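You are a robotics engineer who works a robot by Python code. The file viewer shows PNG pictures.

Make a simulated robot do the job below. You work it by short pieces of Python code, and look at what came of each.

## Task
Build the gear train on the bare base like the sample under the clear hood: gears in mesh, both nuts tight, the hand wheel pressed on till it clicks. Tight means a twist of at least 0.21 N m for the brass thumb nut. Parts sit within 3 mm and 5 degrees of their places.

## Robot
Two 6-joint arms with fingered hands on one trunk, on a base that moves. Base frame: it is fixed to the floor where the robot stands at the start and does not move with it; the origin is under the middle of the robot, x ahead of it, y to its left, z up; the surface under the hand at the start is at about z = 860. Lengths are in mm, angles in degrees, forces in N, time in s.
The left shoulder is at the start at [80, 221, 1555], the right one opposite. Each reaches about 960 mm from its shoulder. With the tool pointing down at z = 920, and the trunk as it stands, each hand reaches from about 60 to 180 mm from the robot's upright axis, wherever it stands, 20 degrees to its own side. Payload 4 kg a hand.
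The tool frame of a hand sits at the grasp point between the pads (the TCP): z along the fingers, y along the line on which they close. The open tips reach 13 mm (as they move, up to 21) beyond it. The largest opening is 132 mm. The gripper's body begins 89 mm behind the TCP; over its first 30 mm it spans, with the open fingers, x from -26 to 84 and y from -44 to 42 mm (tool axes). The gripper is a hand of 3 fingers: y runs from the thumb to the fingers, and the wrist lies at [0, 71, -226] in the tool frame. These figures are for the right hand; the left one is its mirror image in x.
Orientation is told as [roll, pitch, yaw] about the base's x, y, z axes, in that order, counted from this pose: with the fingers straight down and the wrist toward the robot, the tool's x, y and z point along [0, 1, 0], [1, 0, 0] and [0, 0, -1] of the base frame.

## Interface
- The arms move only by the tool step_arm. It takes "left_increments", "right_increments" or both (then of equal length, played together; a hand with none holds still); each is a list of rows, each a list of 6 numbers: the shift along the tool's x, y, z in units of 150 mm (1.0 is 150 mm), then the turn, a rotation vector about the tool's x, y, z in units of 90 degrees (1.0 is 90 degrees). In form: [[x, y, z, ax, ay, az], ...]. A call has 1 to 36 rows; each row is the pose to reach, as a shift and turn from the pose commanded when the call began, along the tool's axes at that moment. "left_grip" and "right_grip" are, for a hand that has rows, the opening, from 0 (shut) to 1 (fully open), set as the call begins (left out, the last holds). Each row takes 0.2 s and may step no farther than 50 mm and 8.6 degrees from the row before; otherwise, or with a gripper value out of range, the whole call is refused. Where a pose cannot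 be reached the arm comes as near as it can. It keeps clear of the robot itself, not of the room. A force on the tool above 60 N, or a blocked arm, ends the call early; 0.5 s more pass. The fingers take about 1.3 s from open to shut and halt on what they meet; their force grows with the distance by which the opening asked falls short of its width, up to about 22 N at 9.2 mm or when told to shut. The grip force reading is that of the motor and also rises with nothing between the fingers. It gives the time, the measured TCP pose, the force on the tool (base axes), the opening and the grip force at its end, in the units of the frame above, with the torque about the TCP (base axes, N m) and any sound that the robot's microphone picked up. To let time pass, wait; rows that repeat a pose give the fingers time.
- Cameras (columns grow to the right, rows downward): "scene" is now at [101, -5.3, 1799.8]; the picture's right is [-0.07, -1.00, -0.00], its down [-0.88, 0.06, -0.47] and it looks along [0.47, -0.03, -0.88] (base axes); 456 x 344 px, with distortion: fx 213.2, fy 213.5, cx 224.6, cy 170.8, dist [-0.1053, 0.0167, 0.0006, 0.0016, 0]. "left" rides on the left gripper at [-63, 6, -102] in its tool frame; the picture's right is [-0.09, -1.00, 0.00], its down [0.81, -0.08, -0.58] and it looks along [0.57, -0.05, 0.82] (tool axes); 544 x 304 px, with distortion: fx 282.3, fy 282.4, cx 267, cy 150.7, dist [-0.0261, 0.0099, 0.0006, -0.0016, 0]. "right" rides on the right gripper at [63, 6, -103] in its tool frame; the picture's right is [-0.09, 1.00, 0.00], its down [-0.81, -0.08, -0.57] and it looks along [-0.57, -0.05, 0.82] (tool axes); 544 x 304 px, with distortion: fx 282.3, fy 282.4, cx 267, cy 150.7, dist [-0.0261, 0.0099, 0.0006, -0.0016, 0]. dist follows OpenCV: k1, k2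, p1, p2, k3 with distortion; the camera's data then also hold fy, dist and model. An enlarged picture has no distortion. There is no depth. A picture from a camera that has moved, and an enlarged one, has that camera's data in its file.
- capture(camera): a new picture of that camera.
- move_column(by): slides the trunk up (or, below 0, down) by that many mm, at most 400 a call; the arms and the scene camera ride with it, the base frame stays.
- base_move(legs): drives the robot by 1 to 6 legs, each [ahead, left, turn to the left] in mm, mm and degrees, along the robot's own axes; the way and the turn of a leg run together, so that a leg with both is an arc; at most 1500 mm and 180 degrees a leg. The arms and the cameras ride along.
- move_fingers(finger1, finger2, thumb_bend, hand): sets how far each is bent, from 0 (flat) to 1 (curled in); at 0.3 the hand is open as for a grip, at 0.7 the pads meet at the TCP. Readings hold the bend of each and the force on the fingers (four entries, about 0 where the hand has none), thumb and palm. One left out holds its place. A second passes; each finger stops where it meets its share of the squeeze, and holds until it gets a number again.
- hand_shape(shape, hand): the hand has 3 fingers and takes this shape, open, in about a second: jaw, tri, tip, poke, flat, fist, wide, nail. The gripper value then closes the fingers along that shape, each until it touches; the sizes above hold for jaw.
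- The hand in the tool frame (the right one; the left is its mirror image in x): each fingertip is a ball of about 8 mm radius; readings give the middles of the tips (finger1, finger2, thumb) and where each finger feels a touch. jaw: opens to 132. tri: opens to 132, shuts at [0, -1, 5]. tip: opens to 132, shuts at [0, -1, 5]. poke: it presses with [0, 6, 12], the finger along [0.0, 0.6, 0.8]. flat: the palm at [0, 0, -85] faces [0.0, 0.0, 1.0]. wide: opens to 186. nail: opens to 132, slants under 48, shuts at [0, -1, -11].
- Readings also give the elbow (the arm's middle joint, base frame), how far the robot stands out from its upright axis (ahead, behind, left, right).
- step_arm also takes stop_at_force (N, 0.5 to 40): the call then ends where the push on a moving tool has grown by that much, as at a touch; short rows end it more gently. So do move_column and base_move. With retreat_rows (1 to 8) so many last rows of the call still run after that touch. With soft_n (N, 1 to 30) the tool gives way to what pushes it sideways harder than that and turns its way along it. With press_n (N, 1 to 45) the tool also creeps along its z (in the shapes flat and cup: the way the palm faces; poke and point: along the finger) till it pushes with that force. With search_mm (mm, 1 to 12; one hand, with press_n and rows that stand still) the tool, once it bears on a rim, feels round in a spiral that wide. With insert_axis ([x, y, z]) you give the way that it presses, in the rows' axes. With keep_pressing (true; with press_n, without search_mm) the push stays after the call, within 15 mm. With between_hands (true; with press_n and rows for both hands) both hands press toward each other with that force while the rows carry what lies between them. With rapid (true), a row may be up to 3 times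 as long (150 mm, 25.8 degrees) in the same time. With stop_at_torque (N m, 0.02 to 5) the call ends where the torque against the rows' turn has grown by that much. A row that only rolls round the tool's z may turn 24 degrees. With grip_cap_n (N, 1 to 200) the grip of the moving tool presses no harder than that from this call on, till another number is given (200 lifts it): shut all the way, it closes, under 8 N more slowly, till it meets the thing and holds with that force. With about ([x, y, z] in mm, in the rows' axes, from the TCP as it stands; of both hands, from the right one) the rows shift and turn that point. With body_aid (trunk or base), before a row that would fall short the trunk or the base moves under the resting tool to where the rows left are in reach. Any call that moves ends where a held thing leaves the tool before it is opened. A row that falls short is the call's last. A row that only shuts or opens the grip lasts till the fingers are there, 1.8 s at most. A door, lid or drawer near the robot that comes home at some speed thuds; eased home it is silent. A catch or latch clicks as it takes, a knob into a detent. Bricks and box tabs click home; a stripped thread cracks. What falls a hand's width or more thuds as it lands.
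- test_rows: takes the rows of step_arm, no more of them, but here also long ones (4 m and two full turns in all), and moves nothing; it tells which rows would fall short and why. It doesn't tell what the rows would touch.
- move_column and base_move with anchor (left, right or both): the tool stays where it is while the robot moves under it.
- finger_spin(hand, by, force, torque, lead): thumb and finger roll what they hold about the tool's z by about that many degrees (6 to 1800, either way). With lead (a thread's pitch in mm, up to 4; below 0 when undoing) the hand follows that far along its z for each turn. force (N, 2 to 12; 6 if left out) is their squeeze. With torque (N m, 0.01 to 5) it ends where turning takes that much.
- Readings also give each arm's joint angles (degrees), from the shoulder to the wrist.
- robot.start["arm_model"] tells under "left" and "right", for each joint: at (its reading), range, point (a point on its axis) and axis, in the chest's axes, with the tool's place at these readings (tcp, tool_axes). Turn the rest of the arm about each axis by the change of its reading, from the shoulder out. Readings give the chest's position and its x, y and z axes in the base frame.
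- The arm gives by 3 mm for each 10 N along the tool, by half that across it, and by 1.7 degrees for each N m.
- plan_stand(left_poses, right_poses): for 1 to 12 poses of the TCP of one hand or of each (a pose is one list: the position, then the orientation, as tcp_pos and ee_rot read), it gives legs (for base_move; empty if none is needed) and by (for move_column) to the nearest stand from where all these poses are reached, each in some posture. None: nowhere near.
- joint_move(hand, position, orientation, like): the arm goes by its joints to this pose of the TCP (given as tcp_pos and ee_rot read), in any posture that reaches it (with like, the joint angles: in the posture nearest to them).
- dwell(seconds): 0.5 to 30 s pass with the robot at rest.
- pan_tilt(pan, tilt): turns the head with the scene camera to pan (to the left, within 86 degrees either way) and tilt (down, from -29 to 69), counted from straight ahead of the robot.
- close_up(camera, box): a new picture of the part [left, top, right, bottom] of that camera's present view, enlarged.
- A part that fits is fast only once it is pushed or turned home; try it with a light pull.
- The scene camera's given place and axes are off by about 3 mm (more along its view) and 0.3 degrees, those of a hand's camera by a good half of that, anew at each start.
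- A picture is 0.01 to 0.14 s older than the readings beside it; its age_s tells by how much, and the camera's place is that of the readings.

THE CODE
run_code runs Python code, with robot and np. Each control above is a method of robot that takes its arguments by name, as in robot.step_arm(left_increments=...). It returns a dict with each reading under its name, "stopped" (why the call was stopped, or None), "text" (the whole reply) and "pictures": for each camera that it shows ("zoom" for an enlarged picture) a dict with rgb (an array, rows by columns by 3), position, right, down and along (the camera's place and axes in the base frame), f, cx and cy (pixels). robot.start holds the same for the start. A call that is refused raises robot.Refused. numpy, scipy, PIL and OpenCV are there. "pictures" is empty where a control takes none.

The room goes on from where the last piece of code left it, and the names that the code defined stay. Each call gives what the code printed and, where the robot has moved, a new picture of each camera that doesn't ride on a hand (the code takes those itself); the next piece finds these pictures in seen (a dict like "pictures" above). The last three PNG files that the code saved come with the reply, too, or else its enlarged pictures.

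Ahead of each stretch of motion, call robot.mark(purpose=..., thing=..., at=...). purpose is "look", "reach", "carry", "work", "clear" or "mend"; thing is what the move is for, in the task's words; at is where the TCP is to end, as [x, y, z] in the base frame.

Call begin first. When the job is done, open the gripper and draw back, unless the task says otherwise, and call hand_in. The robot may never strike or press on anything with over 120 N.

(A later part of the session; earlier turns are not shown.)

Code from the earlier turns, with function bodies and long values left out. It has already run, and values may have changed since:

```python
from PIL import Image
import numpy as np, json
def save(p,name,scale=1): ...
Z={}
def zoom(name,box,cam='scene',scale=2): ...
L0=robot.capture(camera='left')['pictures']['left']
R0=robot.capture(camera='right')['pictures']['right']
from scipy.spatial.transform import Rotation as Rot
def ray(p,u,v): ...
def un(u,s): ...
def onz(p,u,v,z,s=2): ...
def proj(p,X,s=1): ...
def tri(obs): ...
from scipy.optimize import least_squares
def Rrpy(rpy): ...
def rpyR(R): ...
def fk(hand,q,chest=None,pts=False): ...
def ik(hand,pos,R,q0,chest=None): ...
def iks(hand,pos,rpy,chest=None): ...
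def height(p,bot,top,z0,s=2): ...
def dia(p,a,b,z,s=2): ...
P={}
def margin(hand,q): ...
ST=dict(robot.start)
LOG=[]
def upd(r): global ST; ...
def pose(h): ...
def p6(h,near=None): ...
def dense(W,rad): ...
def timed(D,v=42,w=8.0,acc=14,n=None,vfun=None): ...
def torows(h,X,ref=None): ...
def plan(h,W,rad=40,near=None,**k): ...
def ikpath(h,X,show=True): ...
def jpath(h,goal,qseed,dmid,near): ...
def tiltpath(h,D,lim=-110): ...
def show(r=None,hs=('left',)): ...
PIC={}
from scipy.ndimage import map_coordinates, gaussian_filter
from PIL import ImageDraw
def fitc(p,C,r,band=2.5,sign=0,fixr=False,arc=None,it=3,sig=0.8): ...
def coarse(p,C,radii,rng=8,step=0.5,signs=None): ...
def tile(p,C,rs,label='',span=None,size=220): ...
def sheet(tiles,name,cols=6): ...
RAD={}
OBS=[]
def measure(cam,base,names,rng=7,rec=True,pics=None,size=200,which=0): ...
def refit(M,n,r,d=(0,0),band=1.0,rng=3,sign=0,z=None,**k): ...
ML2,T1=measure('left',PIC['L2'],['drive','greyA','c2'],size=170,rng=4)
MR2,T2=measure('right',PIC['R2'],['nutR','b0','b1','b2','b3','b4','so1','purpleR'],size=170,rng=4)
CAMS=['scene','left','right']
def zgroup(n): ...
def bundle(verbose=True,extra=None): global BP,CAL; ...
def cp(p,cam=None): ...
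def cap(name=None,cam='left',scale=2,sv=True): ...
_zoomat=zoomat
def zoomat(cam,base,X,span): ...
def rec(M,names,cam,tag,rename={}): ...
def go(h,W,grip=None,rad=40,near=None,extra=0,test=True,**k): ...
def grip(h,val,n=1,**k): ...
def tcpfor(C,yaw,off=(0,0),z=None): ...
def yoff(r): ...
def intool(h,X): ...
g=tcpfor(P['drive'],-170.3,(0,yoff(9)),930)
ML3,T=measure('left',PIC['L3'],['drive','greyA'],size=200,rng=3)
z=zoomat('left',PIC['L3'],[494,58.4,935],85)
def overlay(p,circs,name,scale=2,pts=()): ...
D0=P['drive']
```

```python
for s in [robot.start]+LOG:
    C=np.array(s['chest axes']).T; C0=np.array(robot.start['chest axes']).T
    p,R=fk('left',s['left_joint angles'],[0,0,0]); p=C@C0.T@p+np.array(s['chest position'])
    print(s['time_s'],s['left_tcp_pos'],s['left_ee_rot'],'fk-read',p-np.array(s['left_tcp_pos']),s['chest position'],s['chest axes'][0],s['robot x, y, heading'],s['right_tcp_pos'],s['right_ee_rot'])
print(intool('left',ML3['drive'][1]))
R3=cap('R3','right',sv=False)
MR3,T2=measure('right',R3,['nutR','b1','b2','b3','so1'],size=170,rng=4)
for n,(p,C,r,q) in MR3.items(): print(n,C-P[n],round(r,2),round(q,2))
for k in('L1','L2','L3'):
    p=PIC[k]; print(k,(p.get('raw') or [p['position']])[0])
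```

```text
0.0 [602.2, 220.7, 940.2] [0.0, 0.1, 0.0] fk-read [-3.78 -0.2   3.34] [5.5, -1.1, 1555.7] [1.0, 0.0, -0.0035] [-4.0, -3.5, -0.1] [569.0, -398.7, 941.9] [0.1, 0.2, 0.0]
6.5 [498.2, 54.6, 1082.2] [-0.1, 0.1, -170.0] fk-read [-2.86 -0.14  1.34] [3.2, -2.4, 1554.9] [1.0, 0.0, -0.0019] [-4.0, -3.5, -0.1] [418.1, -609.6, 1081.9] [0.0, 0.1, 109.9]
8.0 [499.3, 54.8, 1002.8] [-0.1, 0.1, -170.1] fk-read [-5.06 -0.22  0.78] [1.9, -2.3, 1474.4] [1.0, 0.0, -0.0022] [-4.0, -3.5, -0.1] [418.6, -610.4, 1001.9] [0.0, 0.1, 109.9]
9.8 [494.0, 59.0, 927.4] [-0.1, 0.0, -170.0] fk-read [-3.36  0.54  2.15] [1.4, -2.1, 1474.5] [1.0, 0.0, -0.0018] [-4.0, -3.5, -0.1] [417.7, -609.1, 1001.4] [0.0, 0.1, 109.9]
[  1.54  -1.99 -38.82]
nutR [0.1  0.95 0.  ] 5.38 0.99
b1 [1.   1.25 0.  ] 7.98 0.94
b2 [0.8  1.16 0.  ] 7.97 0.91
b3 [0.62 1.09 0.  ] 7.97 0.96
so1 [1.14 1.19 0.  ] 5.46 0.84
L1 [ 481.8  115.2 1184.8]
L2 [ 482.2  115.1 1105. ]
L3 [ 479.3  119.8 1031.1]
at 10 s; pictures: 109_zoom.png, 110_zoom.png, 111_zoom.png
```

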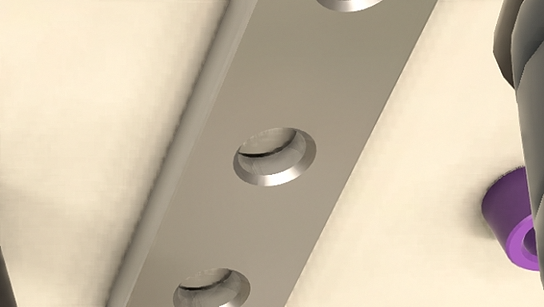

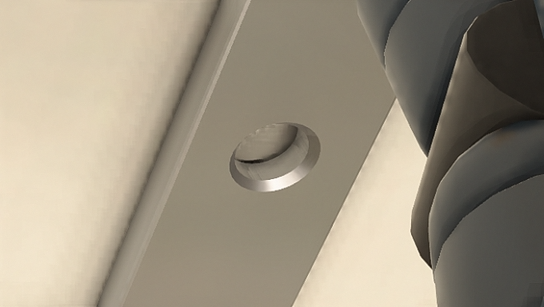

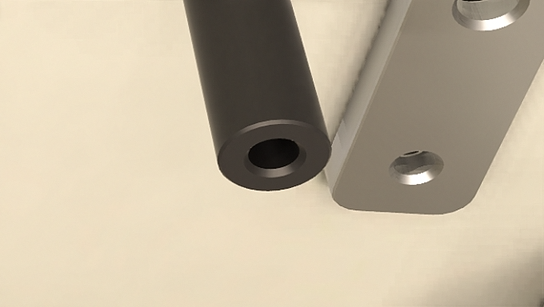

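```python
for n in MR3:
    a=MR2[n]; b=MR3[n]
    ca=np.stack([a[0]['right'],a[0]['down'],a[0]['along']],1).T@(a[1]-a[0]['position']); cb=np.stack([b[0]['right'],b[0]['down'],b[0]['along']],1).T@(b[1]-b[0]['position'])
    print(n,(cb[:2]/cb[2]-ca[:2]/ca[2])*ca[2])
def rawof(p): return p.get('raw') or (np.array(p['position'],float),np.stack([p['right'],p['down'],p['along']],1))
np.set_printoptions(precision=4)
for h,lst in(('left',[(L0,robot.start),(PIC['L1'],LOG[0]),(PIC['L2'],LOG[1]),(PIC['L3'],LOG[2])]),('right',[(R0,robot.start),(PIC['R1'],LOG[0]),(PIC['R2'],LOG[1]),(R3,LOG[2])])):
    for p,s in lst:
        o,Rc=rawof(p); R=Rrpy(s[h+'_ee_rot']); print(h,o,R.T@(o-s[h+'_tcp_pos']),Rot.from_matrix(R.T@Rc).as_rotvec(degrees=True))
np.set_printoptions(precision=2)
print([ (k,v) for k,v in robot.capture(camera='left').items() if k in('left_tcp_pos','text','time_s')])
```

```text
nutR [-0.04  0.38]
b1 [-0.04  0.63]
b2 [0.   0.58]
b3 [-0.04  0.52]
so1 [-0.07  0.72]
left [ 608.3  157.1 1043.4] [ -63.6       5.9199 -103.2105] [-26.4548  29.1378 -92.0002]
left [ 481.8  115.2 1184.8] [ -62.7062    5.4487 -102.5004] [-26.6204  29.0209 -91.9077]
left [ 482.2  115.1 1105. ] [ -62.5204    6.2997 -102.1022] [-26.6346  29.095  -92.0708]
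left [ 479.3  119.8 1031.1] [ -62.6098    3.9189 -103.5909] [-26.4848  29.042  -91.9088]
right [ 574.9 -336.7 1046.7] [  62.1829    5.5341 -104.7116] [-26.6879 -29.0116  92.0183]
right [ 356.3 -626.  1183.8] [  63.692     5.4369 -101.9096] [-26.4798 -29.1007  91.9845]
right [ 357.6 -626.5 1105. ] [  62.8377    5.4446 -103.1097] [-26.4878 -29.135   91.9886]
right [ 356.5 -625.3 1105.4] [  63.0598    5.417  -104.0096] [-26.5006 -29.1825  92.0345]
[('text', 'taken')]
at 10 s; pictures: none, as the robot has not moved
```

```python
MNT={'left':(np.array([-62.8,5.6,-102.6]),Rot.from_rotvec([-26.54,29.09,-91.98],degrees=True).as_matrix()),'right':(np.array([62.8,5.6,-102.9]),Rot.from_rotvec([-26.54,-29.09,91.98],degrees=True).as_matrix())}
def rmean(Rs,w=None): return Rot.from_matrix(np.array(Rs)).mean(w).as_matrix()
def fuse_old(h,p,s):
    o,Rc=rawof(p); R=rmean([Rrpy(s[h+'_ee_rot']),Rc@MNT[h][1].T]); t=(np.array(s[h+'_tcp_pos'])+o-R@MNT[h][0])/2
    return t,R
rec(ML3,['drive','greyA'],'left','L3'); rec(MR3,['nutR','b1','b2','b3','so1'],'right','R3')
for tag,h,p,s in [('L0','left',L0,robot.start),('L1','left',PIC['L1'],LOG[0]),('L2','left',PIC['L2'],LOG[1]),('L3','left',PIC['L3'],LOG[2]),('R0','right',R0,robot.start),('R1','right',PIC['R1'],LOG[0]),('R2','right',PIC['R2'],LOG[1]),('R3','right',R3,LOG[2])]:
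    t,R=fuse_old(h,p,s)
    for o in OBS:
        if o['tag']==tag:
            c=o['R'].T@(o['C']-o['o']); o['o']=t+R@MNT[h][0]; o['R']=R@MNT[h][1]; o['C']=o['o']+o['R']@c
import inspect
TAGSD=[.6,.6,.6,.07,.07,.07]
def bundle(verbose=True,extra=None):
    global CAL,BP,BT
    ns=sorted({o['n'] for o in OBS}); gs=sorted({zgroup(n) for n in ns}); tags=sorted({o['tag'] for o in OBS})
    init={n:np.mean([o['C'] for o in OBS if o['n']==n],0) for n in ns}
    gz={g:np.mean([init[n][2] for n in ns if zgroup(n)==g]) for g in gs}
    x0=np.r_[np.zeros(18),np.zeros(6*len(tags)),np.ravel([init[n][:2] for n in ns]),[gz[g] for g in gs]]
    i1=18+6*len(tags); i2=i1+2*len(ns)
    ci=np.array([CAMS.index(o['cam']) for o in OBS]); ti=np.array([tags.index(o['tag']) for o in OBS]); ni=np.array([ns.index(o['n']) for o in OBS]); gi=np.array([gs.index(zgroup(n)) for n in ns])
    O=np.array([o['o'] for o in OBS]); RR=np.array([o['R'] for o in OBS]); c=np.einsum('nij,ni->nj',RR,np.array([o['C'] for o in OBS])-O); uv=c[:,:2]/c[:,2:]
    sg=np.array([0.5 if o['cam']=='scene' else 0.1+0.0003*cc for o,cc in zip(OBS,c[:,2])])
    def pts(x): return np.c_[x[i1:i2].reshape(-1,2),x[i2:][gi]]
    def res(x):
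        cal=x[:18].reshape(3,6); tn=x[18:i1].reshape(-1,6); X=pts(x); d=cal[ci]+tn[ti]
        y=np.einsum('nij,ni->nj',RR,X[ni]-O)-d[:,:3]; y=Rot.from_rotvec(-np.radians(d[:,3:])).apply(y)
        return (y[:,:2]/y[:,2:]-uv)*c[:,2:]
    def f(x):
        cal=x[:18].reshape(3,6); tn=x[18:i1].reshape(-1,6); X=dict(zip(ns,pts(x)))
        pr=cal/np.array([[3,3,5,.3,.3,.3],[1.7,1.7,2.5,.17,.17,.17],[1.7,1.7,2.5,.17,.17,.17]])
        e=[(np.linalg.norm(X['b0']-X['b5'])-245)/0.5,(np.linalg.norm(X['h1']-X['h5'])-190)/0.5,(X['c4'][2]-X['h5'][2]-0.3)/0.5]
        if extra: e+=extra(X,cal)
        return np.r_[(res(x)/sg[:,None]).ravel(),pr.ravel(),(tn/TAGSD).ravel(),(x[i2:]-x0[i2:])/15,e]
    s=least_squares(f,x0,loss='soft_l1',f_scale=2); CAL=dict(zip(CAMS,s.x[:18].reshape(3,6))); BP=dict(zip(ns,pts(s.x))); BT=dict(zip(tags,s.x[18:i1].reshape(-1,6)))
    sd=np.sqrt(np.diag(np.linalg.inv(s.jac.T@s.jac)))
    if verbose:
        for i,cn in enumerate(CAMS): print(cn,CAL[cn],'sd',sd[6*i:6*i+6], '' if cn=='scene' else ('tool',MNT[cn][1]@CAL[cn][:3]))
        print({g:'%.1f+-%.1f'%(v,e) for g,v,e in zip(gs,s.x[i2:],sd[i2:])})
        print('rms',np.sqrt(np.mean((res(s.x)/sg[:,None])**2)),[(o['tag'],o['n'],np.round(e,1).tolist()) for o,e,q in zip(OBS,res(s.x),sg) if np.abs(e).max()>2.2*q])
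        if verbose>1:
            for t,v in BT.items(): print(t,v)
bundle(2)
for n in BP: P[n]=BP[n].copy()
print({n:P[n] for n in('drive','h1','h5','greyA')})
# filtered pose
EST={}; VAR={}; FUSED={}
for h,p in(('left',PIC['L3']),('right',R3)): EST[h]=fuse_old(h,p,LOG[2]); VAR[h]=0.25; FUSED[h]=True
def pose(h): return EST[h][0].copy(),EST[h][1].copy()
def p6(h,near=None):
    a=np.r_[EST[h][0],rpyR(EST[h][1])]
    if near is not None: a[5]+=360*np.round((near-a[5])/360)
    return a
def kf(h,t,R,w=0.5):
    k=VAR[h]/(VAR[h]+0.55); EST[h]=(EST[h][0]+k*(np.array(t)-EST[h][0]),rmean([EST[h][1],R],[1-w,w])); VAR[h]*=1-k
def upd(r,pred={}):
    global ST
    ST={k:v for k,v in r.items() if k!='pictures'}; LOG.append(ST)
    for h in('left','right'):
        t=np.array(r[h+'_tcp_pos'],float); R=Rrpy(r[h+'_ee_rot']); pr=pred.get(h,EST[h])
        if pr is None or np.linalg.norm(pr[0]-t)>4.5: EST[h]=(t,R); VAR[h]=0.55
        else:
            d=np.linalg.norm(pr[0]-EST[h][0]); a=np.degrees(Rot.from_matrix(pr[1]@EST[h][1].T).magnitude())
            VAR[h]+=(0.25+0.004*d+0.012*a)**2; EST[h]=(pr[0].copy(),pr[1]); kf(h,t,R,0.7)
        FUSED[h]=False
    return r
def setcam(p,cam):
    q=dict(p); t,R=EST[cam]; q['raw']=(t+R@MNT[cam][0],R@MNT[cam][1]); q['tcp']=pose(cam); return cp(q,cam)
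def cap(name=None,cam='left',scale=2,sv=True):
    p=robot.capture(camera=cam)['pictures'][cam]
    if cam=='scene': p=cp(p,cam)
    else:
        if not FUSED[cam]:
            o,Rc=rawof(p); R=Rc@MNT[cam][1].T; kf(cam,o-EST[cam][1]@MNT[cam][0],R,0.4); FUSED[cam]=True
        p=setcam(p,cam)
    if name:
        PIC[name]=p
        if sv: save(p,name+'.png',scale)
    return p
def zoomat(cam,base,X,span):
    z=_zoomat(cam,base,X,span); return cp(z,cam) if cam=='scene' else setcam(z,cam)
def go(h,W,grip=None,rad=40,near=None,extra=0,test=True,**k):
    pk={a:k.pop(a) for a in('v','w','acc','vfun','n') if a in k}
    X=plan(h,W,rad=rad,near=near,**pk)
    if extra: X=np.vstack([X]+[X[-1:]]*extra)
    assert len(X)<=36,len(X)
    rows=torows(h,X)
    if test:
        t=robot.test_rows(**{h+'_increments':rows})['text']
        if 'every row is in reach' not in t: print(t); raise Exception('short')
    a={h+'_increments':rows}
    if grip is not None: a[h+'_grip']=grip
    r=robot.step_arm(**a,**k); free=not r['stopped'] and not any(x in k for x in('press_n','soft_n'))
    upd(r,{h:(X[-1,:3],Rrpy(X[-1,3:])) if free else None})
    if r['stopped']: print('STOPPED',r['stopped'])
    return r
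p=cap(); M,T=measure('left',p,['drive'],rng=3); refit(M,'drive',4.2,sign=1,rng=2); print(p6('left'),intool('left',M['drive'][1])); sheet(T,'t.png')
```

```text
scene [-1.81  0.86 -0.64 -0.34 -0.11 -0.11] sd [2.45 2.47 1.79 0.15 0.14 0.09] 
left [ 0.73  0.14  0.14  0.07  0.13 -0.06] sd [0.92 1.   1.33 0.12 0.11 0.09] ('tool', array([ 0.13, -0.74,  0.04]))
right [-0.51  0.18 -0.57 -0.16  0.04  0.04] sd [0.7  0.97 1.3  0.09 0.11 0.09] ('tool', array([ 0.23, -0.49, -0.57]))
{'base': '878.2+-1.5', 'bridge': '868.2+-1.5', 'drive': '967.1+-1.7', 'gear': '884.1+-1.9', 'green': '883.1+-1.5', 'grey': '895.2+-1.7', 'nut': '875.5+-1.7', 'purple': '871.3+-1.5', 'screw': '878.9+-1.5', 'shaft': '948.0+-15.0', 'so': '921.3+-1.5'}
rms 0.20717318607706559 []
L0 [-0.03  0.08 -0.2  -0.01 -0.01 -0.01]
L1 [ 0.39  0.11  0.08  0.01  0.02 -0.02]
L2 [ 0.07 -0.09  0.3   0.01  0.02  0.02]
L3 [-0.33 -0.08 -0.17  0.   -0.02 -0.  ]
R0 [-0.09 -0.04  0.11 -0.   -0.    0.  ]
R1 [-0.15  0.36  0.22 -0.03 -0.01  0.01]
R2 [ 0.62 -0.14 -0.53 -0.    0.03  0.01]
R3 [-0.38 -0.15  0.13  0.01 -0.01 -0.01]
S1 [-0.07  0.03 -0.01 -0.02 -0.01 -0.01]
{'drive': array([494.31,  59.09, 967.14]), 'h1': array([ 363.44, -118.24,  878.2 ]), 'h5': array([ 396.9 , -305.39,  878.2 ]), 'greyA': array([380.6 ,  22.18, 895.2 ])}
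[ 494.83   59.07  927.88   -0.13    0.01 -170.04] [ -0.16   0.13 -39.26]
at 10 s; pictures: t.png
```

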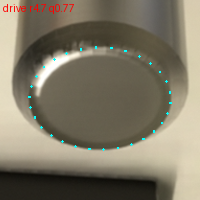

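```python
def rel(h,d,grip=None,n=1,extra=0,rot=(0,0,0),**k):
    """shift d in tool axes over n rows"""
    rows=[np.r_[np.array(d,float)*(i+1)/n/150,np.array(rot,float)*(i+1)/n/90].tolist() for i in range(n)]; rows+=[rows[-1]]*extra
    a={h+'_increments':rows}
    if grip is not None: a[h+'_grip']=grip
    p,R=pose(h); r=robot.step_arm(**a,**k); free=not r['stopped'] and not any(x in k for x in('press_n','soft_n'))
    upd(r,{h:(p+R@np.array(d,float),R@Rot.from_rotvec(rot,degrees=True).as_matrix()) if free else None})
    if r['stopped']: print('STOPPED',r['stopped'])
    return r
r=rel('left',[-0.2,-1.4,0],grip=0.0,extra=3); show(); print(r['text'][-600:])
p=cap(); z=zoomat('left',p,[494.3,59,935],85); PIC['drv4']=z; save(z,'drv4.png',2)
```

```text
t 11.1 stopped: None
left pos [495.9, 59.5, 928.9] rot [-0.1, 0.0, -170.0] F [-0.7, 0.3, 1.0] T [0.01, 0.01, -0.01] w 7.4 gf 11.2 ff [1.3, 1.2, 0.0, 0.1, 1.8, 0.0] tips [[-12.3, 12.7, 5.8], [12.2, 13.4, 6.0], [0.4, -14.9, 4.8]] q [-26.6, 1.1, 0.0, 104.2, -23.7, -72.7, -143.0]
{'left_mean force': [0.24, 0.25, 0.18], 'left_touch': [[-6.5, 7.7, 6.0], [5.8, 7.7, 6.2], [0.1, -7.2, 4.7]], 'right_mean force': [-0.15, -0.35, 0.04], "left joints allow a turn about the tool's z of": [20.0, -70.0]}
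pe: jaw
right_bend: [0.3, 0.3, 0.3]
right_finger forces: [0.1, 0.0, 0.0, 0.0, 0.0, 0.0]
right_fingertips: [[12.4, 74.3, 4.8], [-12.2, 73.9, 4.2], [0.0, -75.0, 4.3]]
right_joint angles: [45.9, 12.9, 0.0, 102.1, -15.7, -77.8, -157.6]
right_elbow: [163.7, -304.7, 1117.4]
left joints allow a turn about the tool's z of: [20.0, -70.0]
trunk travel left (down, up): [-728.0, 112.0]
robot x, y, heading: [-4.0, -3.5, -0.1]
stands out: [556.0, 290.0, 315.0, 694.0]
chest position: [1.5, -2.0, 1474.5]
chest axes: [[1.0, 0.0, -0.0019], [0.0, 1.0, 0.0011], [0.0019, -0.0011, 1.0]]
head pan, tilt: [-4.0, 61.6]
at 11 s; pictures: scene, drv4.png
```

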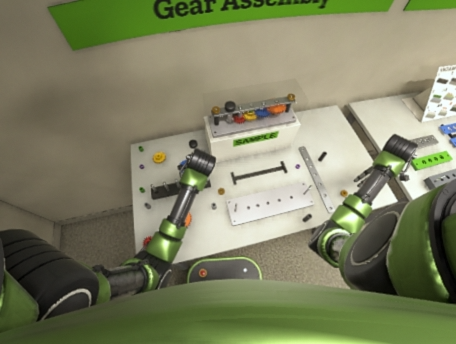

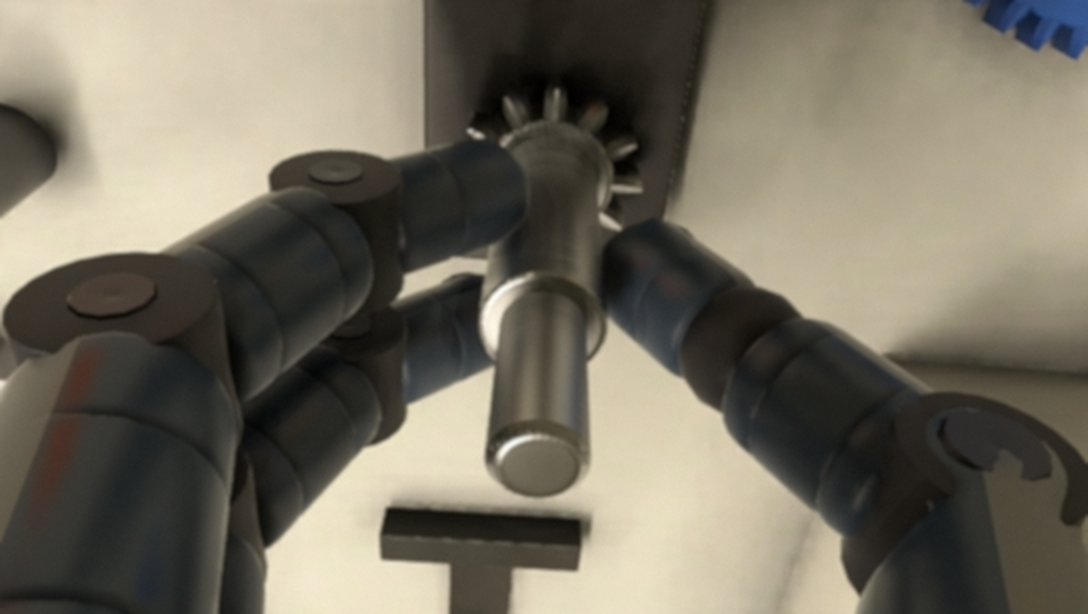

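```python
YAW=-170.0
def rowdir(): 
    u=P['h5']-P['h1']; u[2]=0; u/=np.linalg.norm(u); return u,np.array([-u[1],u[0],0])
U,FAR=rowdir(); print(U,FAR,np.degrees(np.arctan2(FAR[1],FAR[0])))
Z_PICK=pose('left')[0][2]
a=p6('left',YAW); hov=tcpfor(P['h1']+35*FAR,YAW,(0,1.5),985)
robot.mark(purpose='carry',thing='drive shaft with pinion',at=[float(P['h1'][0]),float(P['h1'][1]),928])
go('left',[np.r_[a[:2],1000,0,0,YAW],np.r_[hov[:2]+[25,25],1000,0,0,YAW],hov],rad=[(42,45),25],vfun=lambda x:12 if x[2]<950 and x[1]>0 else 42); show()
p=cap('L4')
```

```text
[ 0.18 -0.98  0.  ] [0.98 0.18 0.  ] 10.136846152852348
t 13.8 stopped: None
left pos [399.4, -111.4, 986.5] rot [0.2, 0.2, -170.1] F [0.5, -0.4, -0.7] T [-0.02, -0.02, 0.02] w 9.9 gf 21.6 ff [12.2, 11.2, 0.0, 0.0, 20.3, 0.1] tips [[-11.3, 12.4, 4.7], [12.1, 11.3, 4.8], [-0.4, -11.0, 3.2]] q [-54.1, 8.5, 0.0, 105.1, -35.4, -92.6, -124.3]
{'left_touch': [[-6.8, 8.8, 4.5], [6.4, 8.7, 4.5], [-0.5, -6.2, 3.3]], "left joints allow a turn about the tool's z of": [40.0, -40.0]}
at 14 s; pictures: scene, L4.png
```

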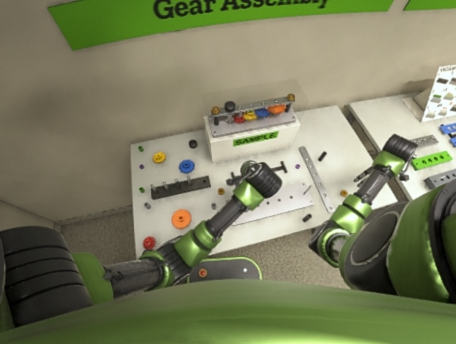

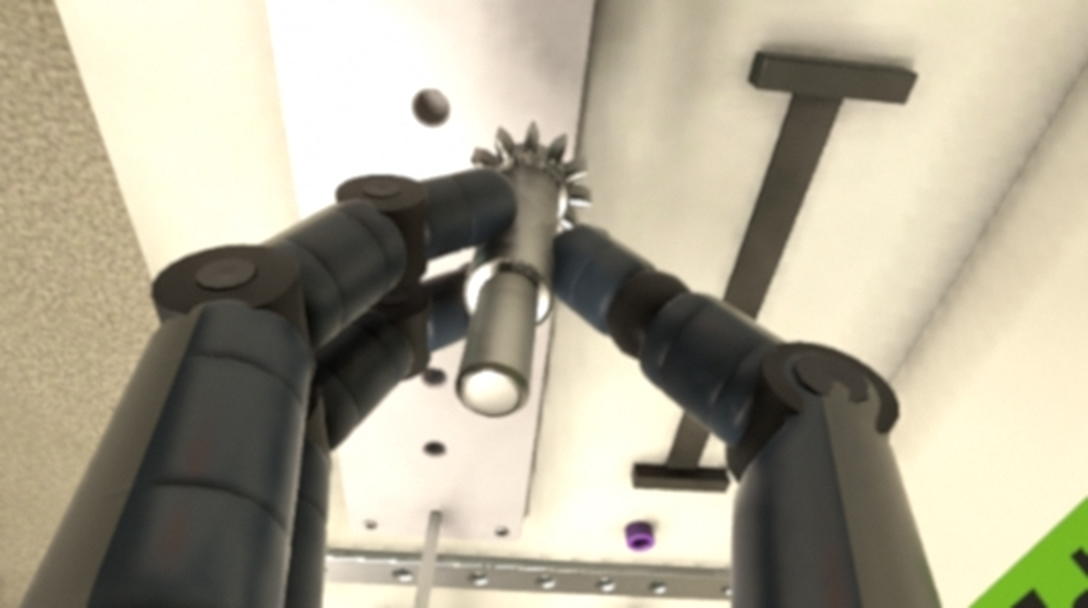

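```python
t,R=pose('left')
z=zoomat('left',PIC['L4'],t+R@[0,2,2],75); PIC['drv5']=z; save(z,'drv5.png',2)
RAD.update({'h%d'%i:[7.2] for i in range(1,6)}); RAD.update(c3=[4.7],c4=[4.7])
ML4,T=measure('left',PIC['L4'],['h1','h4','h5','c3','c4','purpleR'],rng=3)
for n,(p,C,r,q) in ML4.items(): print(n,C-P[n],round(r,2),round(q,2))
sheet(T,'t.png')
```

```text
h1 [ 0.43 -1.34  0.  ] 7.27 1.0
h4 [ 0.38 -1.66  0.  ] 7.17 0.78
h5 [ 0.01 -1.19  0.  ] 7.2 0.89
c3 [ 0.14 -1.6   0.  ] 4.85 0.82
c4 [ 0.06 -0.39  0.  ] 4.92 0.63
purpleR [-0.06 -0.77  0.  ] 6.02 0.89
at 14 s; pictures: drv5.png, t.png
```

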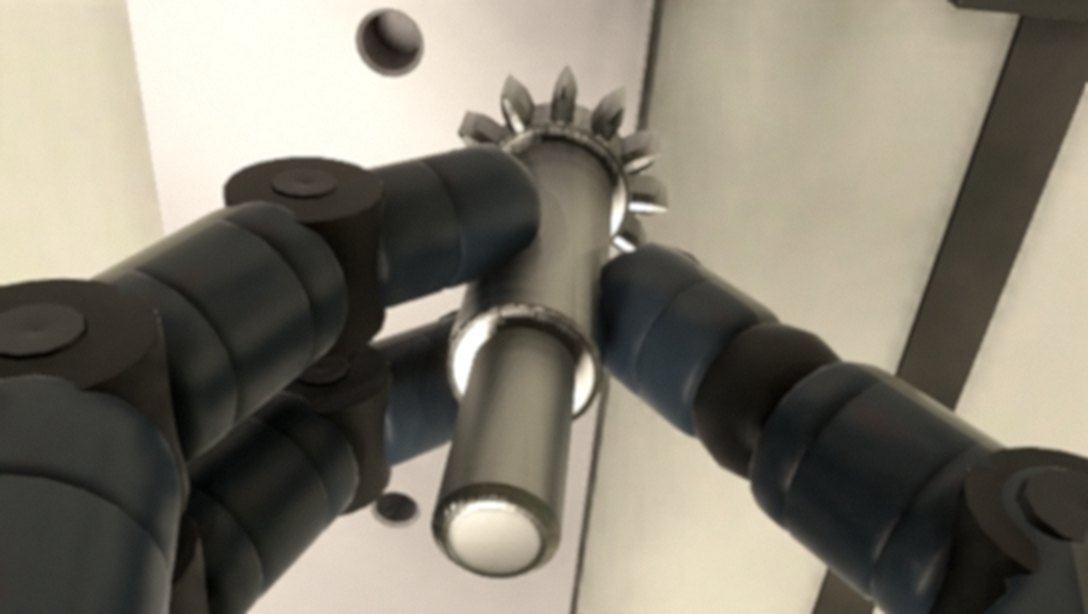

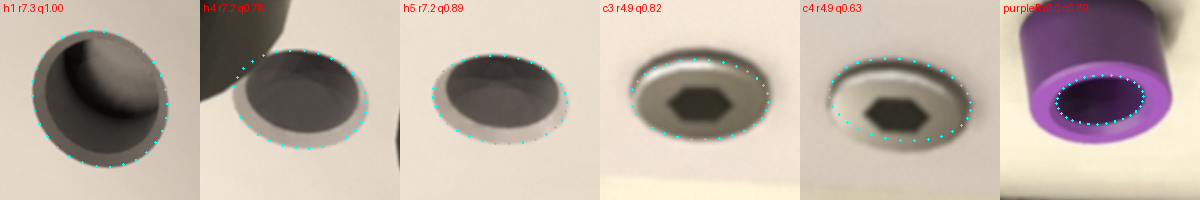

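```python
def toolcam(p,h):
    """picture with its pose in the tool frame"""
    q=dict(p); o,R=MNT[h]; d=CAL[h]; R2=R@Rot.from_rotvec(np.radians(d[3:])).as_matrix(); q['position']=o+R@d[:3]; q['right'],q['down'],q['along']=R2.T; return q
def axR(a,b):
    # axis direction (tan a, tan b, 1): x and y slopes in degrees
    d=np.array([np.tan(np.radians(a)),np.tan(np.radians(b)),1.]); d/=np.linalg.norm(d)
    e1=np.array([1.,0,0])-d*d[0]; e1/=np.linalg.norm(e1); return np.stack([e1,np.cross(d,e1),d],1)
def curve(p,x,el):
    R=axR(x[3],x[4]); O=np.array(x[:3])
    if el[0]=='ring':
        _,s,r,a0,a1=el[:5]; th=np.radians(np.linspace(a0,a1,max(4,int((a1-a0)/6))))
        f=lambda rr:O+np.stack([rr*np.cos(th),rr*np.sin(th),np.full(len(th),s)],1)@R.T
        X=f(r); Tn=np.stack([-np.sin(th),np.cos(th),0*th],1)@R.T
    else:
        _,s0,s1,r,sd=el[:5]; s=np.linspace(s0,s1,max(4,int(abs(s1-s0)/1.0)))
        c=R.T@(p['position']-O); D=np.hypot(c[0],c[1]); ph=np.arctan2(c[1],c[0])-sd*np.arccos(r/D)
        X=O+np.stack([np.full(len(s),r*np.cos(ph)),np.full(len(s),r*np.sin(ph)),s],1)@R.T; Tn=np.tile(R[:,2],(len(s),1))
    uv=proj(p,X); t=proj(p,X+0.1*Tn)-uv; t/=np.linalg.norm(t,axis=1)[:,None]
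    return uv,np.stack([-t[:,1],t[:,0]],1)
def fitaxis(p,model,x0,prior=None,bands=(8,4,2.5,2),sig=0.8):
    """model(x) -> elements; x = [x,y,z,slope x,slope y, extras]; prior(x) -> residuals"""
    img=gaussian_filter(np.asarray(p['rgb'],float),(sig,sig,0)); x=np.array(x0,float)
    def allc(x):
        c=[curve(p,x,e) for e in model(x)]; return np.vstack([a for a,b in c]),np.vstack([b for a,b in c])
    for b in bands:
        uv,nr=allc(x); o=np.linspace(-b,b,33); S=uv[:,None]+nr[:,None]*o[None,:,None]
        v=np.stack([map_coordinates(img[...,c],[S[...,1],S[...,0]],order=1,mode='nearest') for c in range(3)],-1)
        m=np.linalg.norm(np.gradient(np.sqrt(v+5),axis=1),axis=2)*np.exp(-0.5*(o/b/1.2)**2); j=np.clip(m.argmax(1),1,31); i=np.arange(len(uv))
        a_,b_,c_=m[i,j-1],m[i,j],m[i,j+1]; E=uv+nr*(o[j]+(o[1]-o[0])*np.clip(0.5*(a_-c_)/np.minimum(a_-2*b_+c_,-1e-9),-1,1))[:,None]
        w=np.sqrt(np.clip(b_/np.percentile(b_,60),0.03,1))
        def f(y):
            e=w*((allc(y)[0]-E)*nr).sum(1)/0.6; e=np.sign(e)*np.sqrt(np.log1p(e*e))*0.5
            return np.r_[e,prior(y) if prior else []]
        s=least_squares(f,x); x=s.x
    e=((allc(x)[0]-E)*nr).sum(1); sd=np.sqrt(np.diag(np.linalg.pinv(s.jac.T@s.jac)))
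    return x,sd,float(np.mean(np.abs(e)<0.8))
def drawaxis(p,model,x,name,scale=2,crop=None):
    im=Image.fromarray(np.asarray(p['rgb'],np.uint8)); im=im.resize((im.width*scale,im.height*scale),Image.LANCZOS); dr=ImageDraw.Draw(im); A=[]
    for e in model(x):
        for u,v in (curve(p,x,e)[0]+.5)*scale-.5: dr.ellipse([u-1,v-1,u+1,v+1],fill=(0,255,255)); A.append((u,v))
    if crop:
        A=np.array(A); im=im.crop((max(0,A[:,0].min()-crop),max(0,A[:,1].min()-crop),min(im.width,A[:,0].max()+crop),min(im.height,A[:,1].max()+crop)))
    if name: im.save(name)
    return im
def hcat(ims,name):
    H=max(i.height for i in ims); im=Image.new('RGB',(sum(i.width for i in ims),H)); x=0
    for i in ims: im.paste(i,(x,0)); x+=i.width
    im.save(name)
p3=toolcam(Z['drv3'],'left'); p5=toolcam(PIC['drv5'],'left')
# extras: r shaft, s collar, r collar, s hub, r hub
m3=lambda x:[('ring',1.3,x[5],90,270),('side',3,24,x[5],1),('side',3,24,x[5],-1),('ring',x[6],x[7],100,260),('side',34,70,x[7],1),('side',34,70,x[7],-1),('ring',x[8],x[9],110,250),('ring',1.3,x[5],-60,60)]
x3,sd,q=fitaxis(p3,m3,[0,0,-39.2,0,0,5.75,30,8.7,78,11.5],prior=lambda x:[x[3]/.3,x[4]/.5,(x[2]+39.2)/.3,(x[6]-30)/2,(x[8]-78)/3])
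print(x3,sd,q)
hcat([drawaxis(p3,m3,x3,None,3,80)],'t.png')
```

```text
[ -0.46   0.45 -39.13   0.1    0.     5.74  26.11   8.76  74.99  11.65] [0.3  0.06 0.3  0.28 0.1  0.05 0.34 0.09 1.57 0.43] 0.8732394366197183
at 14 s; pictures: t.png
```

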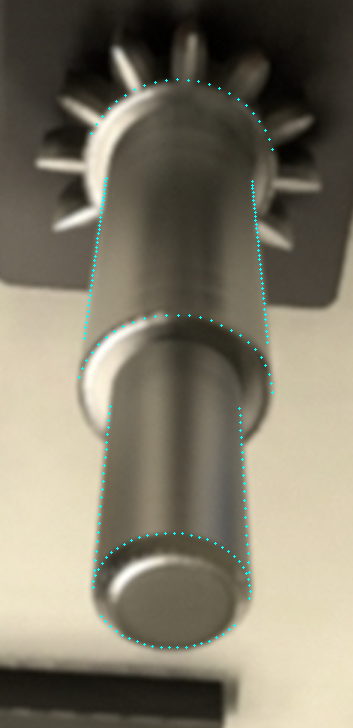

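```python
m5=lambda x:[('ring',1.3,5.74,90,270),('side',3,24,5.74,1),('side',3,24,5.74,-1),('ring',26.11,8.76,100,260),('side',48,70,8.76,1),('ring',75,11.65,175,250),('ring',1.3,5.74,-60,60)]
gx=lambda x:x[0]+np.tan(np.radians(x[3]))*(4-x[2])
for init in ([0,6.5,-39.2,0,-6],[-1.5,6.5,-39.2,1.5,-6],[1,6.5,-38,-1,-6]):
    x5,sd,q=fitaxis(p5,m5,init,prior=lambda x:[gx(x)/1.5,(x[2]+39)/2],bands=(10,6,4,2.5,2))
    print(x5,sd,q,gx(x5))
hcat([drawaxis(p5,m5,x5,None,3,110)],'t.png')
```

```text
[ -0.27   5.64 -39.35   1.95  -3.4 ] [0.31 0.05 0.32 0.2  0.16] 0.7697368421052632 1.2075473129821157
[ -0.23   5.64 -39.31   1.94  -3.39] [0.31 0.05 0.32 0.2  0.16] 0.7631578947368421 1.2380164189960137
[ -0.75   5.63 -39.92   0.21  -3.63] [0.28 0.05 0.29 0.22 0.18] 0.7763157894736842 -0.5912844397429179
at 14 s; pictures: t.png
```

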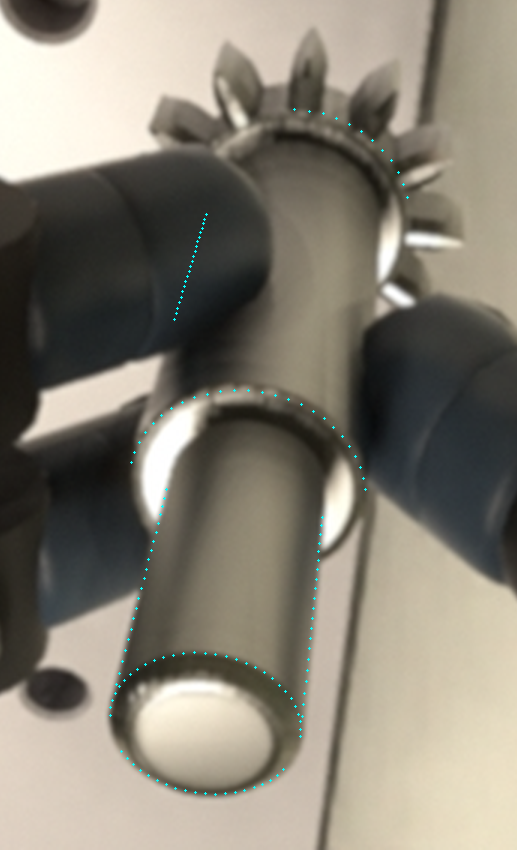

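```python
z=zoomat('left',PIC['L4'],t+R@[-3,0,40],32); PIC['drv6']=z; save(z,'drv6.png',2)
pts3=[(462,174),(652,188),(474,218),(633,229),(479,131),(647,146)]
def onaxisplane(p,x,s,uv,sc=2):
    o,d=ray(p,un(uv[0],sc),un(uv[1],sc)); Ra=axR(x[3],x[4]); O=np.array(x[:3]); k=(s-np.dot(o-O,Ra[:,2]))/np.dot(d,Ra[:,2]); return Ra.T@(o+k*d-O)
for s in(74,76,78,80):
    Q=np.array([onaxisplane(p3,x3,s,uv) for uv in pts3]); print(s,np.hypot(Q[:,0],Q[:,1]),np.degrees(np.arctan2(Q[:,1],Q[:,0])))
```

```text
74 [17.41 17.45 17.34 17.25 16.83 17.46] [  89.84  -91.47   59.73  -61.45  119.85 -118.76]
76 [17.63 17.77 18.01 18.01 16.59 17.35] [  86.9   -88.55   57.14  -59.02  117.25 -116.04]
78 [17.89 18.13 18.72 18.79 16.38 17.29] [  84.04  -85.75   54.75  -56.79  114.58 -113.29]
80 [18.19 18.53 19.45 19.6  16.21 17.26] [  81.27  -83.05   52.53  -54.75  111.85 -110.54]
at 14 s; pictures: drv6.png
```

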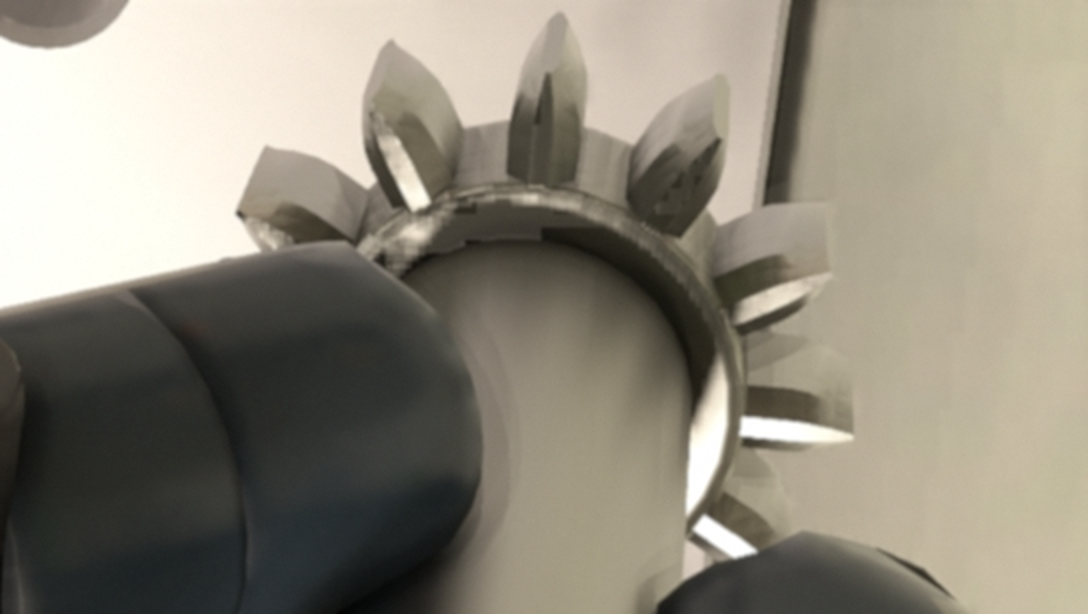

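```python
p6_=toolcam(PIC['drv6'],'left')
tips=np.array([(236,213),(372,110),(550,70),(722,139),(833,275),(854,437)],float)
def tipres(x):
    th=np.radians(x[5]+30*np.arange(6)); X=np.array(x[:3])+np.stack([x[6]*np.cos(th),x[6]*np.sin(th),np.full(6,74.3)],1)@axR(x[3],x[4]).T
    return ((proj(p6_,X,2)-tips)/3).ravel()
m5=lambda x:[('ring',1.3,5.74,90,270),('side',3,24,5.74,1),('side',3,24,5.74,-1),('ring',26.11,8.76,100,260),('side',52,70,8.76,-1),('ring',1.3,5.74,-60,60)]
x5,sd,q=fitaxis(p5,m5,[-0.5,5.6,-39.5,1,-3.5,120,17.4],prior=lambda x:np.r_[gx(x)/1.5,(x[2]+39)/2,(x[6]-17.4)/.2,tipres(x)],bands=(6,4,2.5,2))
print(x5,sd,q,gx(x5),tipres(x5)*3)
hcat([drawaxis(p5,m5,x5,None,3,110)],'t.png')
print('hole in tool',intool('left',ML4['h1'][1]))
rec(ML4,['h1','h5','c3','purpleR'],'left','L4'); bundle(2); print(BP['h1'],BP['h5'])
```

```text
[ -0.65   5.65 -39.78   0.46  -3.72 119.28  17.28] [0.28 0.04 0.29 0.14 0.07 0.27 0.08] 0.7941176470588235 -0.30260838414690616 [ 1.96  1.37 -2.93 -7.14 -1.17  3.86 -0.82 -0.19 -0.39  0.23  0.51  1.53]
hole in tool [  1.37  36.75 108.32]
scene [-1.52  0.44 -0.67 -0.36 -0.12 -0.12] sd [2.37 2.41 1.78 0.15 0.14 0.09] 
left [ 0.64 -0.18 -0.06  0.06  0.16 -0.06] sd [0.72 0.97 1.28 0.11 0.1  0.09] ('tool', array([-0.23, -0.62,  0.06]))
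right [-0.56  0.28 -0.57 -0.15  0.04  0.01] sd [0.68 0.95 1.29 0.09 0.11 0.09] ('tool', array([ 0.15, -0.55, -0.62]))
{'base': '878.2+-1.5', 'bridge': '868.2+-1.5', 'drive': '967.1+-1.6', 'gear': '883.9+-1.9', 'green': '883.1+-1.5', 'grey': '895.1+-1.6', 'nut': '875.6+-1.7', 'purple': '871.2+-1.5', 'screw': '879.0+-1.5', 'shaft': '948.0+-15.0', 'so': '921.2+-1.5'}
rms 0.23417123749056956 []
L0 [-0.02  0.15 -0.15 -0.01 -0.01 -0.01]
L1 [ 0.34  0.19  0.17  0.    0.01 -0.02]
L2 [0.05 0.02 0.33 0.01 0.02 0.02]
L3 [-0.33  0.03 -0.1  -0.   -0.01 -0.  ]
L4 [ 0.04 -0.43 -0.25  0.02  0.01  0.01]
R0 [-0.01 -0.    0.17 -0.    0.   -0.  ]
R1 [-0.17  0.37  0.2  -0.02 -0.02  0.01]
R2 [ 0.57 -0.16 -0.55 -0.    0.03  0.01]
R3 [-0.43 -0.16  0.11  0.01 -0.01 -0.01]
S1 [-0.06  0.02 -0.01 -0.02 -0.01 -0.01]
[ 363.72 -118.66  878.17] [ 396.85 -305.64  878.17]
at 14 s; pictures: t.png
```

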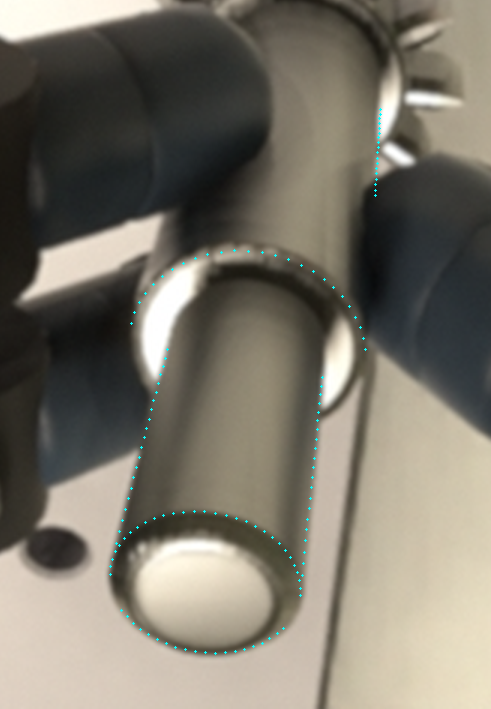

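```python
def place(x,Ow,yaw):
    """TCP pose that puts the held axis plumb with its point x[:3] at Ow"""
    R=Rrpy([0,0,yaw]); d=R@axR(x[3],x[4])[:,2]; ax=np.cross(d,[0,0,-1.]); n=np.linalg.norm(ax)
    if n>1e-9: R=Rot.from_rotvec(ax/n*np.arcsin(n)).as_matrix()@R
    a=np.r_[np.array(Ow,float)-R@np.array(x[:3]),rpyR(R)]; a[5]+=360*np.round((yaw-a[5])/360); return a
H=ML4['h1'][1].copy(); HOLD=x5.copy()
a=place(HOLD,[H[0],H[1],1000],YAW); b=place(HOLD,[H[0],H[1],984],YAW); print(H,a,b)
go('left',[a,b],rad=[(15,10)],v=25,acc=8); show()
p=cap('L5'); z=zoomat('left',p,[H[0],H[1],900],60); save(z,'t.png',2)
```

```text
[ 363.87 -119.59  878.2 ] [ 366.94 -119.39  959.93   -0.46   -3.72 -169.99] [ 366.94 -119.39  943.93   -0.46   -3.72 -169.99]
t 15.4 stopped: None
left pos [367.2, -117.9, 943.4] rot [-0.6, -4.0, -170.0] F [0.0, -0.3, -0.8] T [-0.03, 0.02, 0.01] w 9.9 gf 22.6 ff [12.4, 11.2, 0.1, 0.0, 20.3, 0.0] tips [[-11.8, 11.3, 5.1], [12.1, 11.3, 4.8], [-0.4, -11.0, 3.2]] q [-56.6, 6.7, 0.0, 100.9, -33.0, -91.5, -119.2]
{'left_touch': [[-6.5, 9.5, 4.6], [6.6, 8.5, 3.7], [0.2, -6.6, 3.4]], "left joints allow a turn about the tool's z of": [50.0, -40.0]}
at 15 s; pictures: scene, L5.png, t.png
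```

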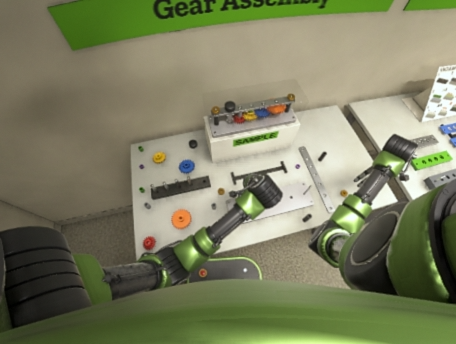

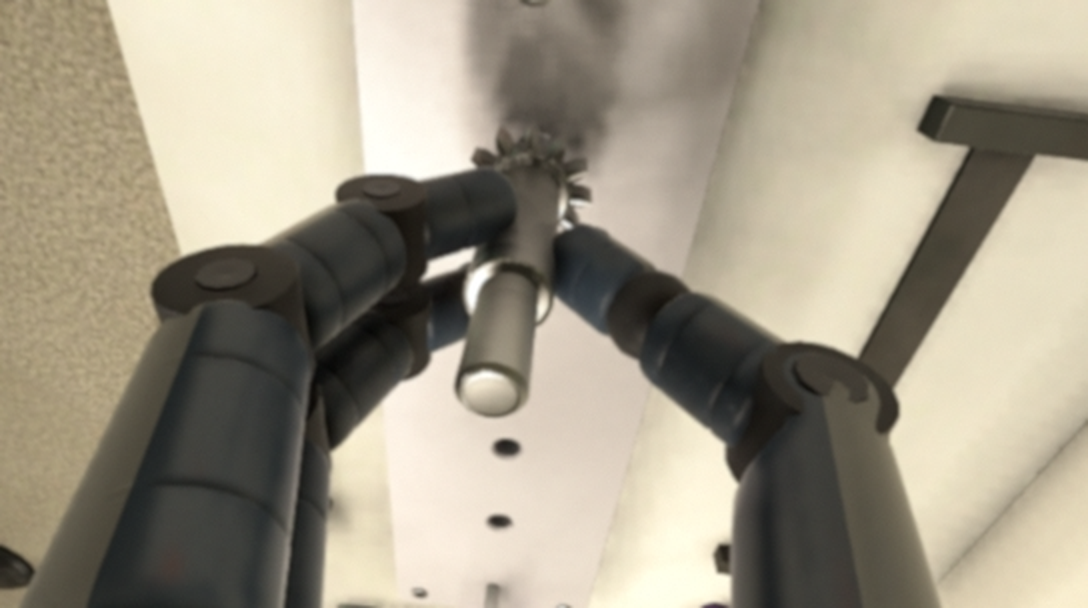

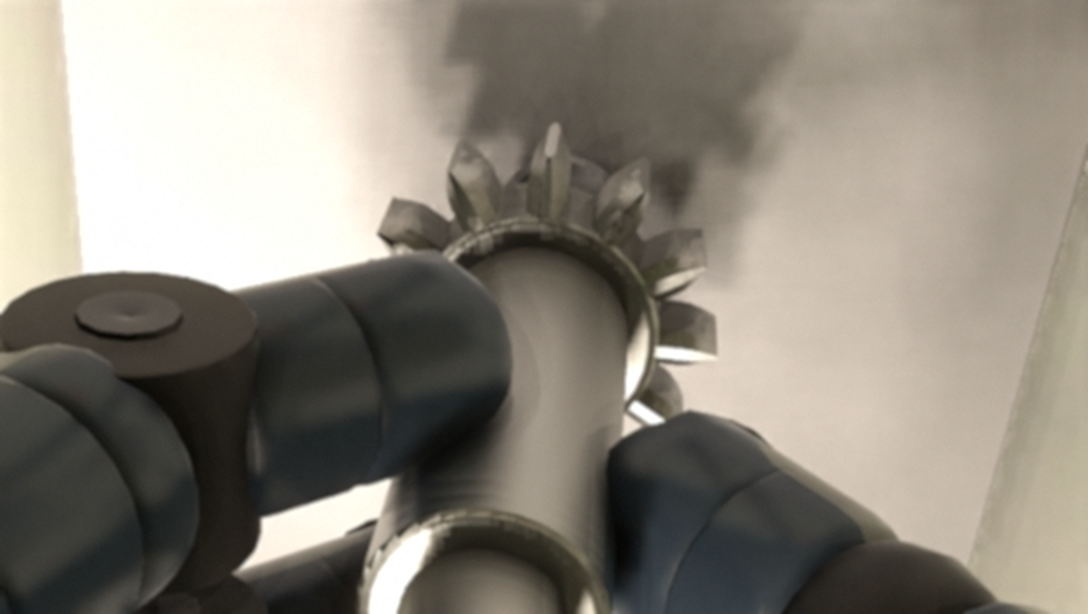

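```python
def heldworld(h,x):
    t,R=pose(h); return t+R@np.array(x[:3]),R@axR(x[3],x[4])[:,2]
O,d=heldworld('left',HOLD); foot=O+d*(878.2-O[2])/d[2]; print(O,d,foot)
for n in BP: P[n]=BP[n].copy()
z=zoomat('left',p,foot,28); overlay(z,[(foot,7.25)],'t.png')
ML5,T=measure('left',p,['h4','h5'],rng=3)
for n,(p_,C,r,q) in ML5.items(): print(n,C-P[n],round(r,2),round(q,2))
print(P['h1'])
```

```text
[ 363.86 -119.04  984.07] [-0.  0. -1.] [ 363.47 -118.9   878.2 ]
h4 [0.29 0.09 0.  ] 7.2 0.88
h5 [-0.04  0.56  0.  ] 7.19 0.88
[ 363.72 -118.66  878.17]
at 15 s; pictures: t.png
```

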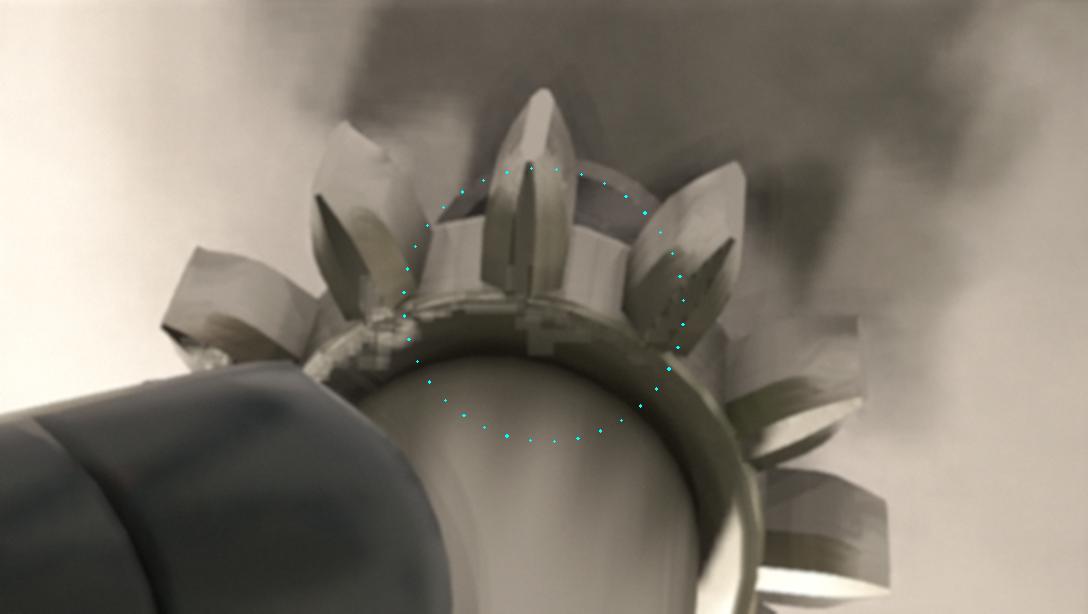

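```python
def down(h,dzs,dxy=(0,0),grip=None,spin=None,**k):
    """world-vertical descent; dzs = depths of the rows; dxy is taken up in the first row"""
    a=p6(h); X=[]
    for i,dz in enumerate(dzs):
        x=a.copy(); x[:2]+=dxy; x[2]-=dz; X.append(x)
    A={h+'_increments':torows(h,X)}
    if grip is not None: A[h+'_grip']=grip
    r=robot.step_arm(**A,**k); free=not r['stopped'] and not any(x in k for x in('press_n','soft_n'))
    upd(r,{h:(X[-1][:3],Rrpy(X[-1][3:])) if free else None})
    if r['stopped']: print('STOPPED',r['stopped'])
    return r
r=down('left',np.r_[2,np.arange(4,25.1,1.75)],dxy=(0.2,0.7),stop_at_force=5); show()
print(heldworld('left',HOLD)); p=cap('L6')
```

```text
STOPPED stopped in row 13 (left hand): the force on the tool changed by as much as was asked; the commanded pose now lies on the row's line, as far along as the tool got
t 18.6 stopped: stopped in row 13 (left hand): the force on the tool changed by as much as was asked; the commanded pose now lies on the row's line, as far along as the tool got
left pos [367.3, -117.9, 925.5] rot [-0.6, -4.0, -170.0] F [-0.3, -0.3, -0.8] T [0.01, -0.03, -0.03] w 9.1 gf 21.7 ff [12.1, 11.3, 0.1, 0.0, 19.6, 0.0] tips [[-11.8, 11.3, 5.1], [12.6, 10.8, 4.4], [-0.2, -12.6, 2.9]] q [-56.5, 6.2, 0.0, 98.4, -33.0, -88.9, -117.7]
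{'left_touch': [[-7.1, 8.7, 4.4], [7.0, 7.8, 3.7], [0.3, -5.6, 3.2]], "left joints allow a turn about the tool's z of": [50.0, -40.0], 'stopped in row 13 (left hand)': "the force on the tool changed by as much as was asked; the commanded pose now lies on the row's line, as far along as the tool got"}
(array([ 364.44, -118.17,  965.58]), array([-0.01,  0.  , -1.  ]))
at 19 s; pictures: scene, L6.png
```

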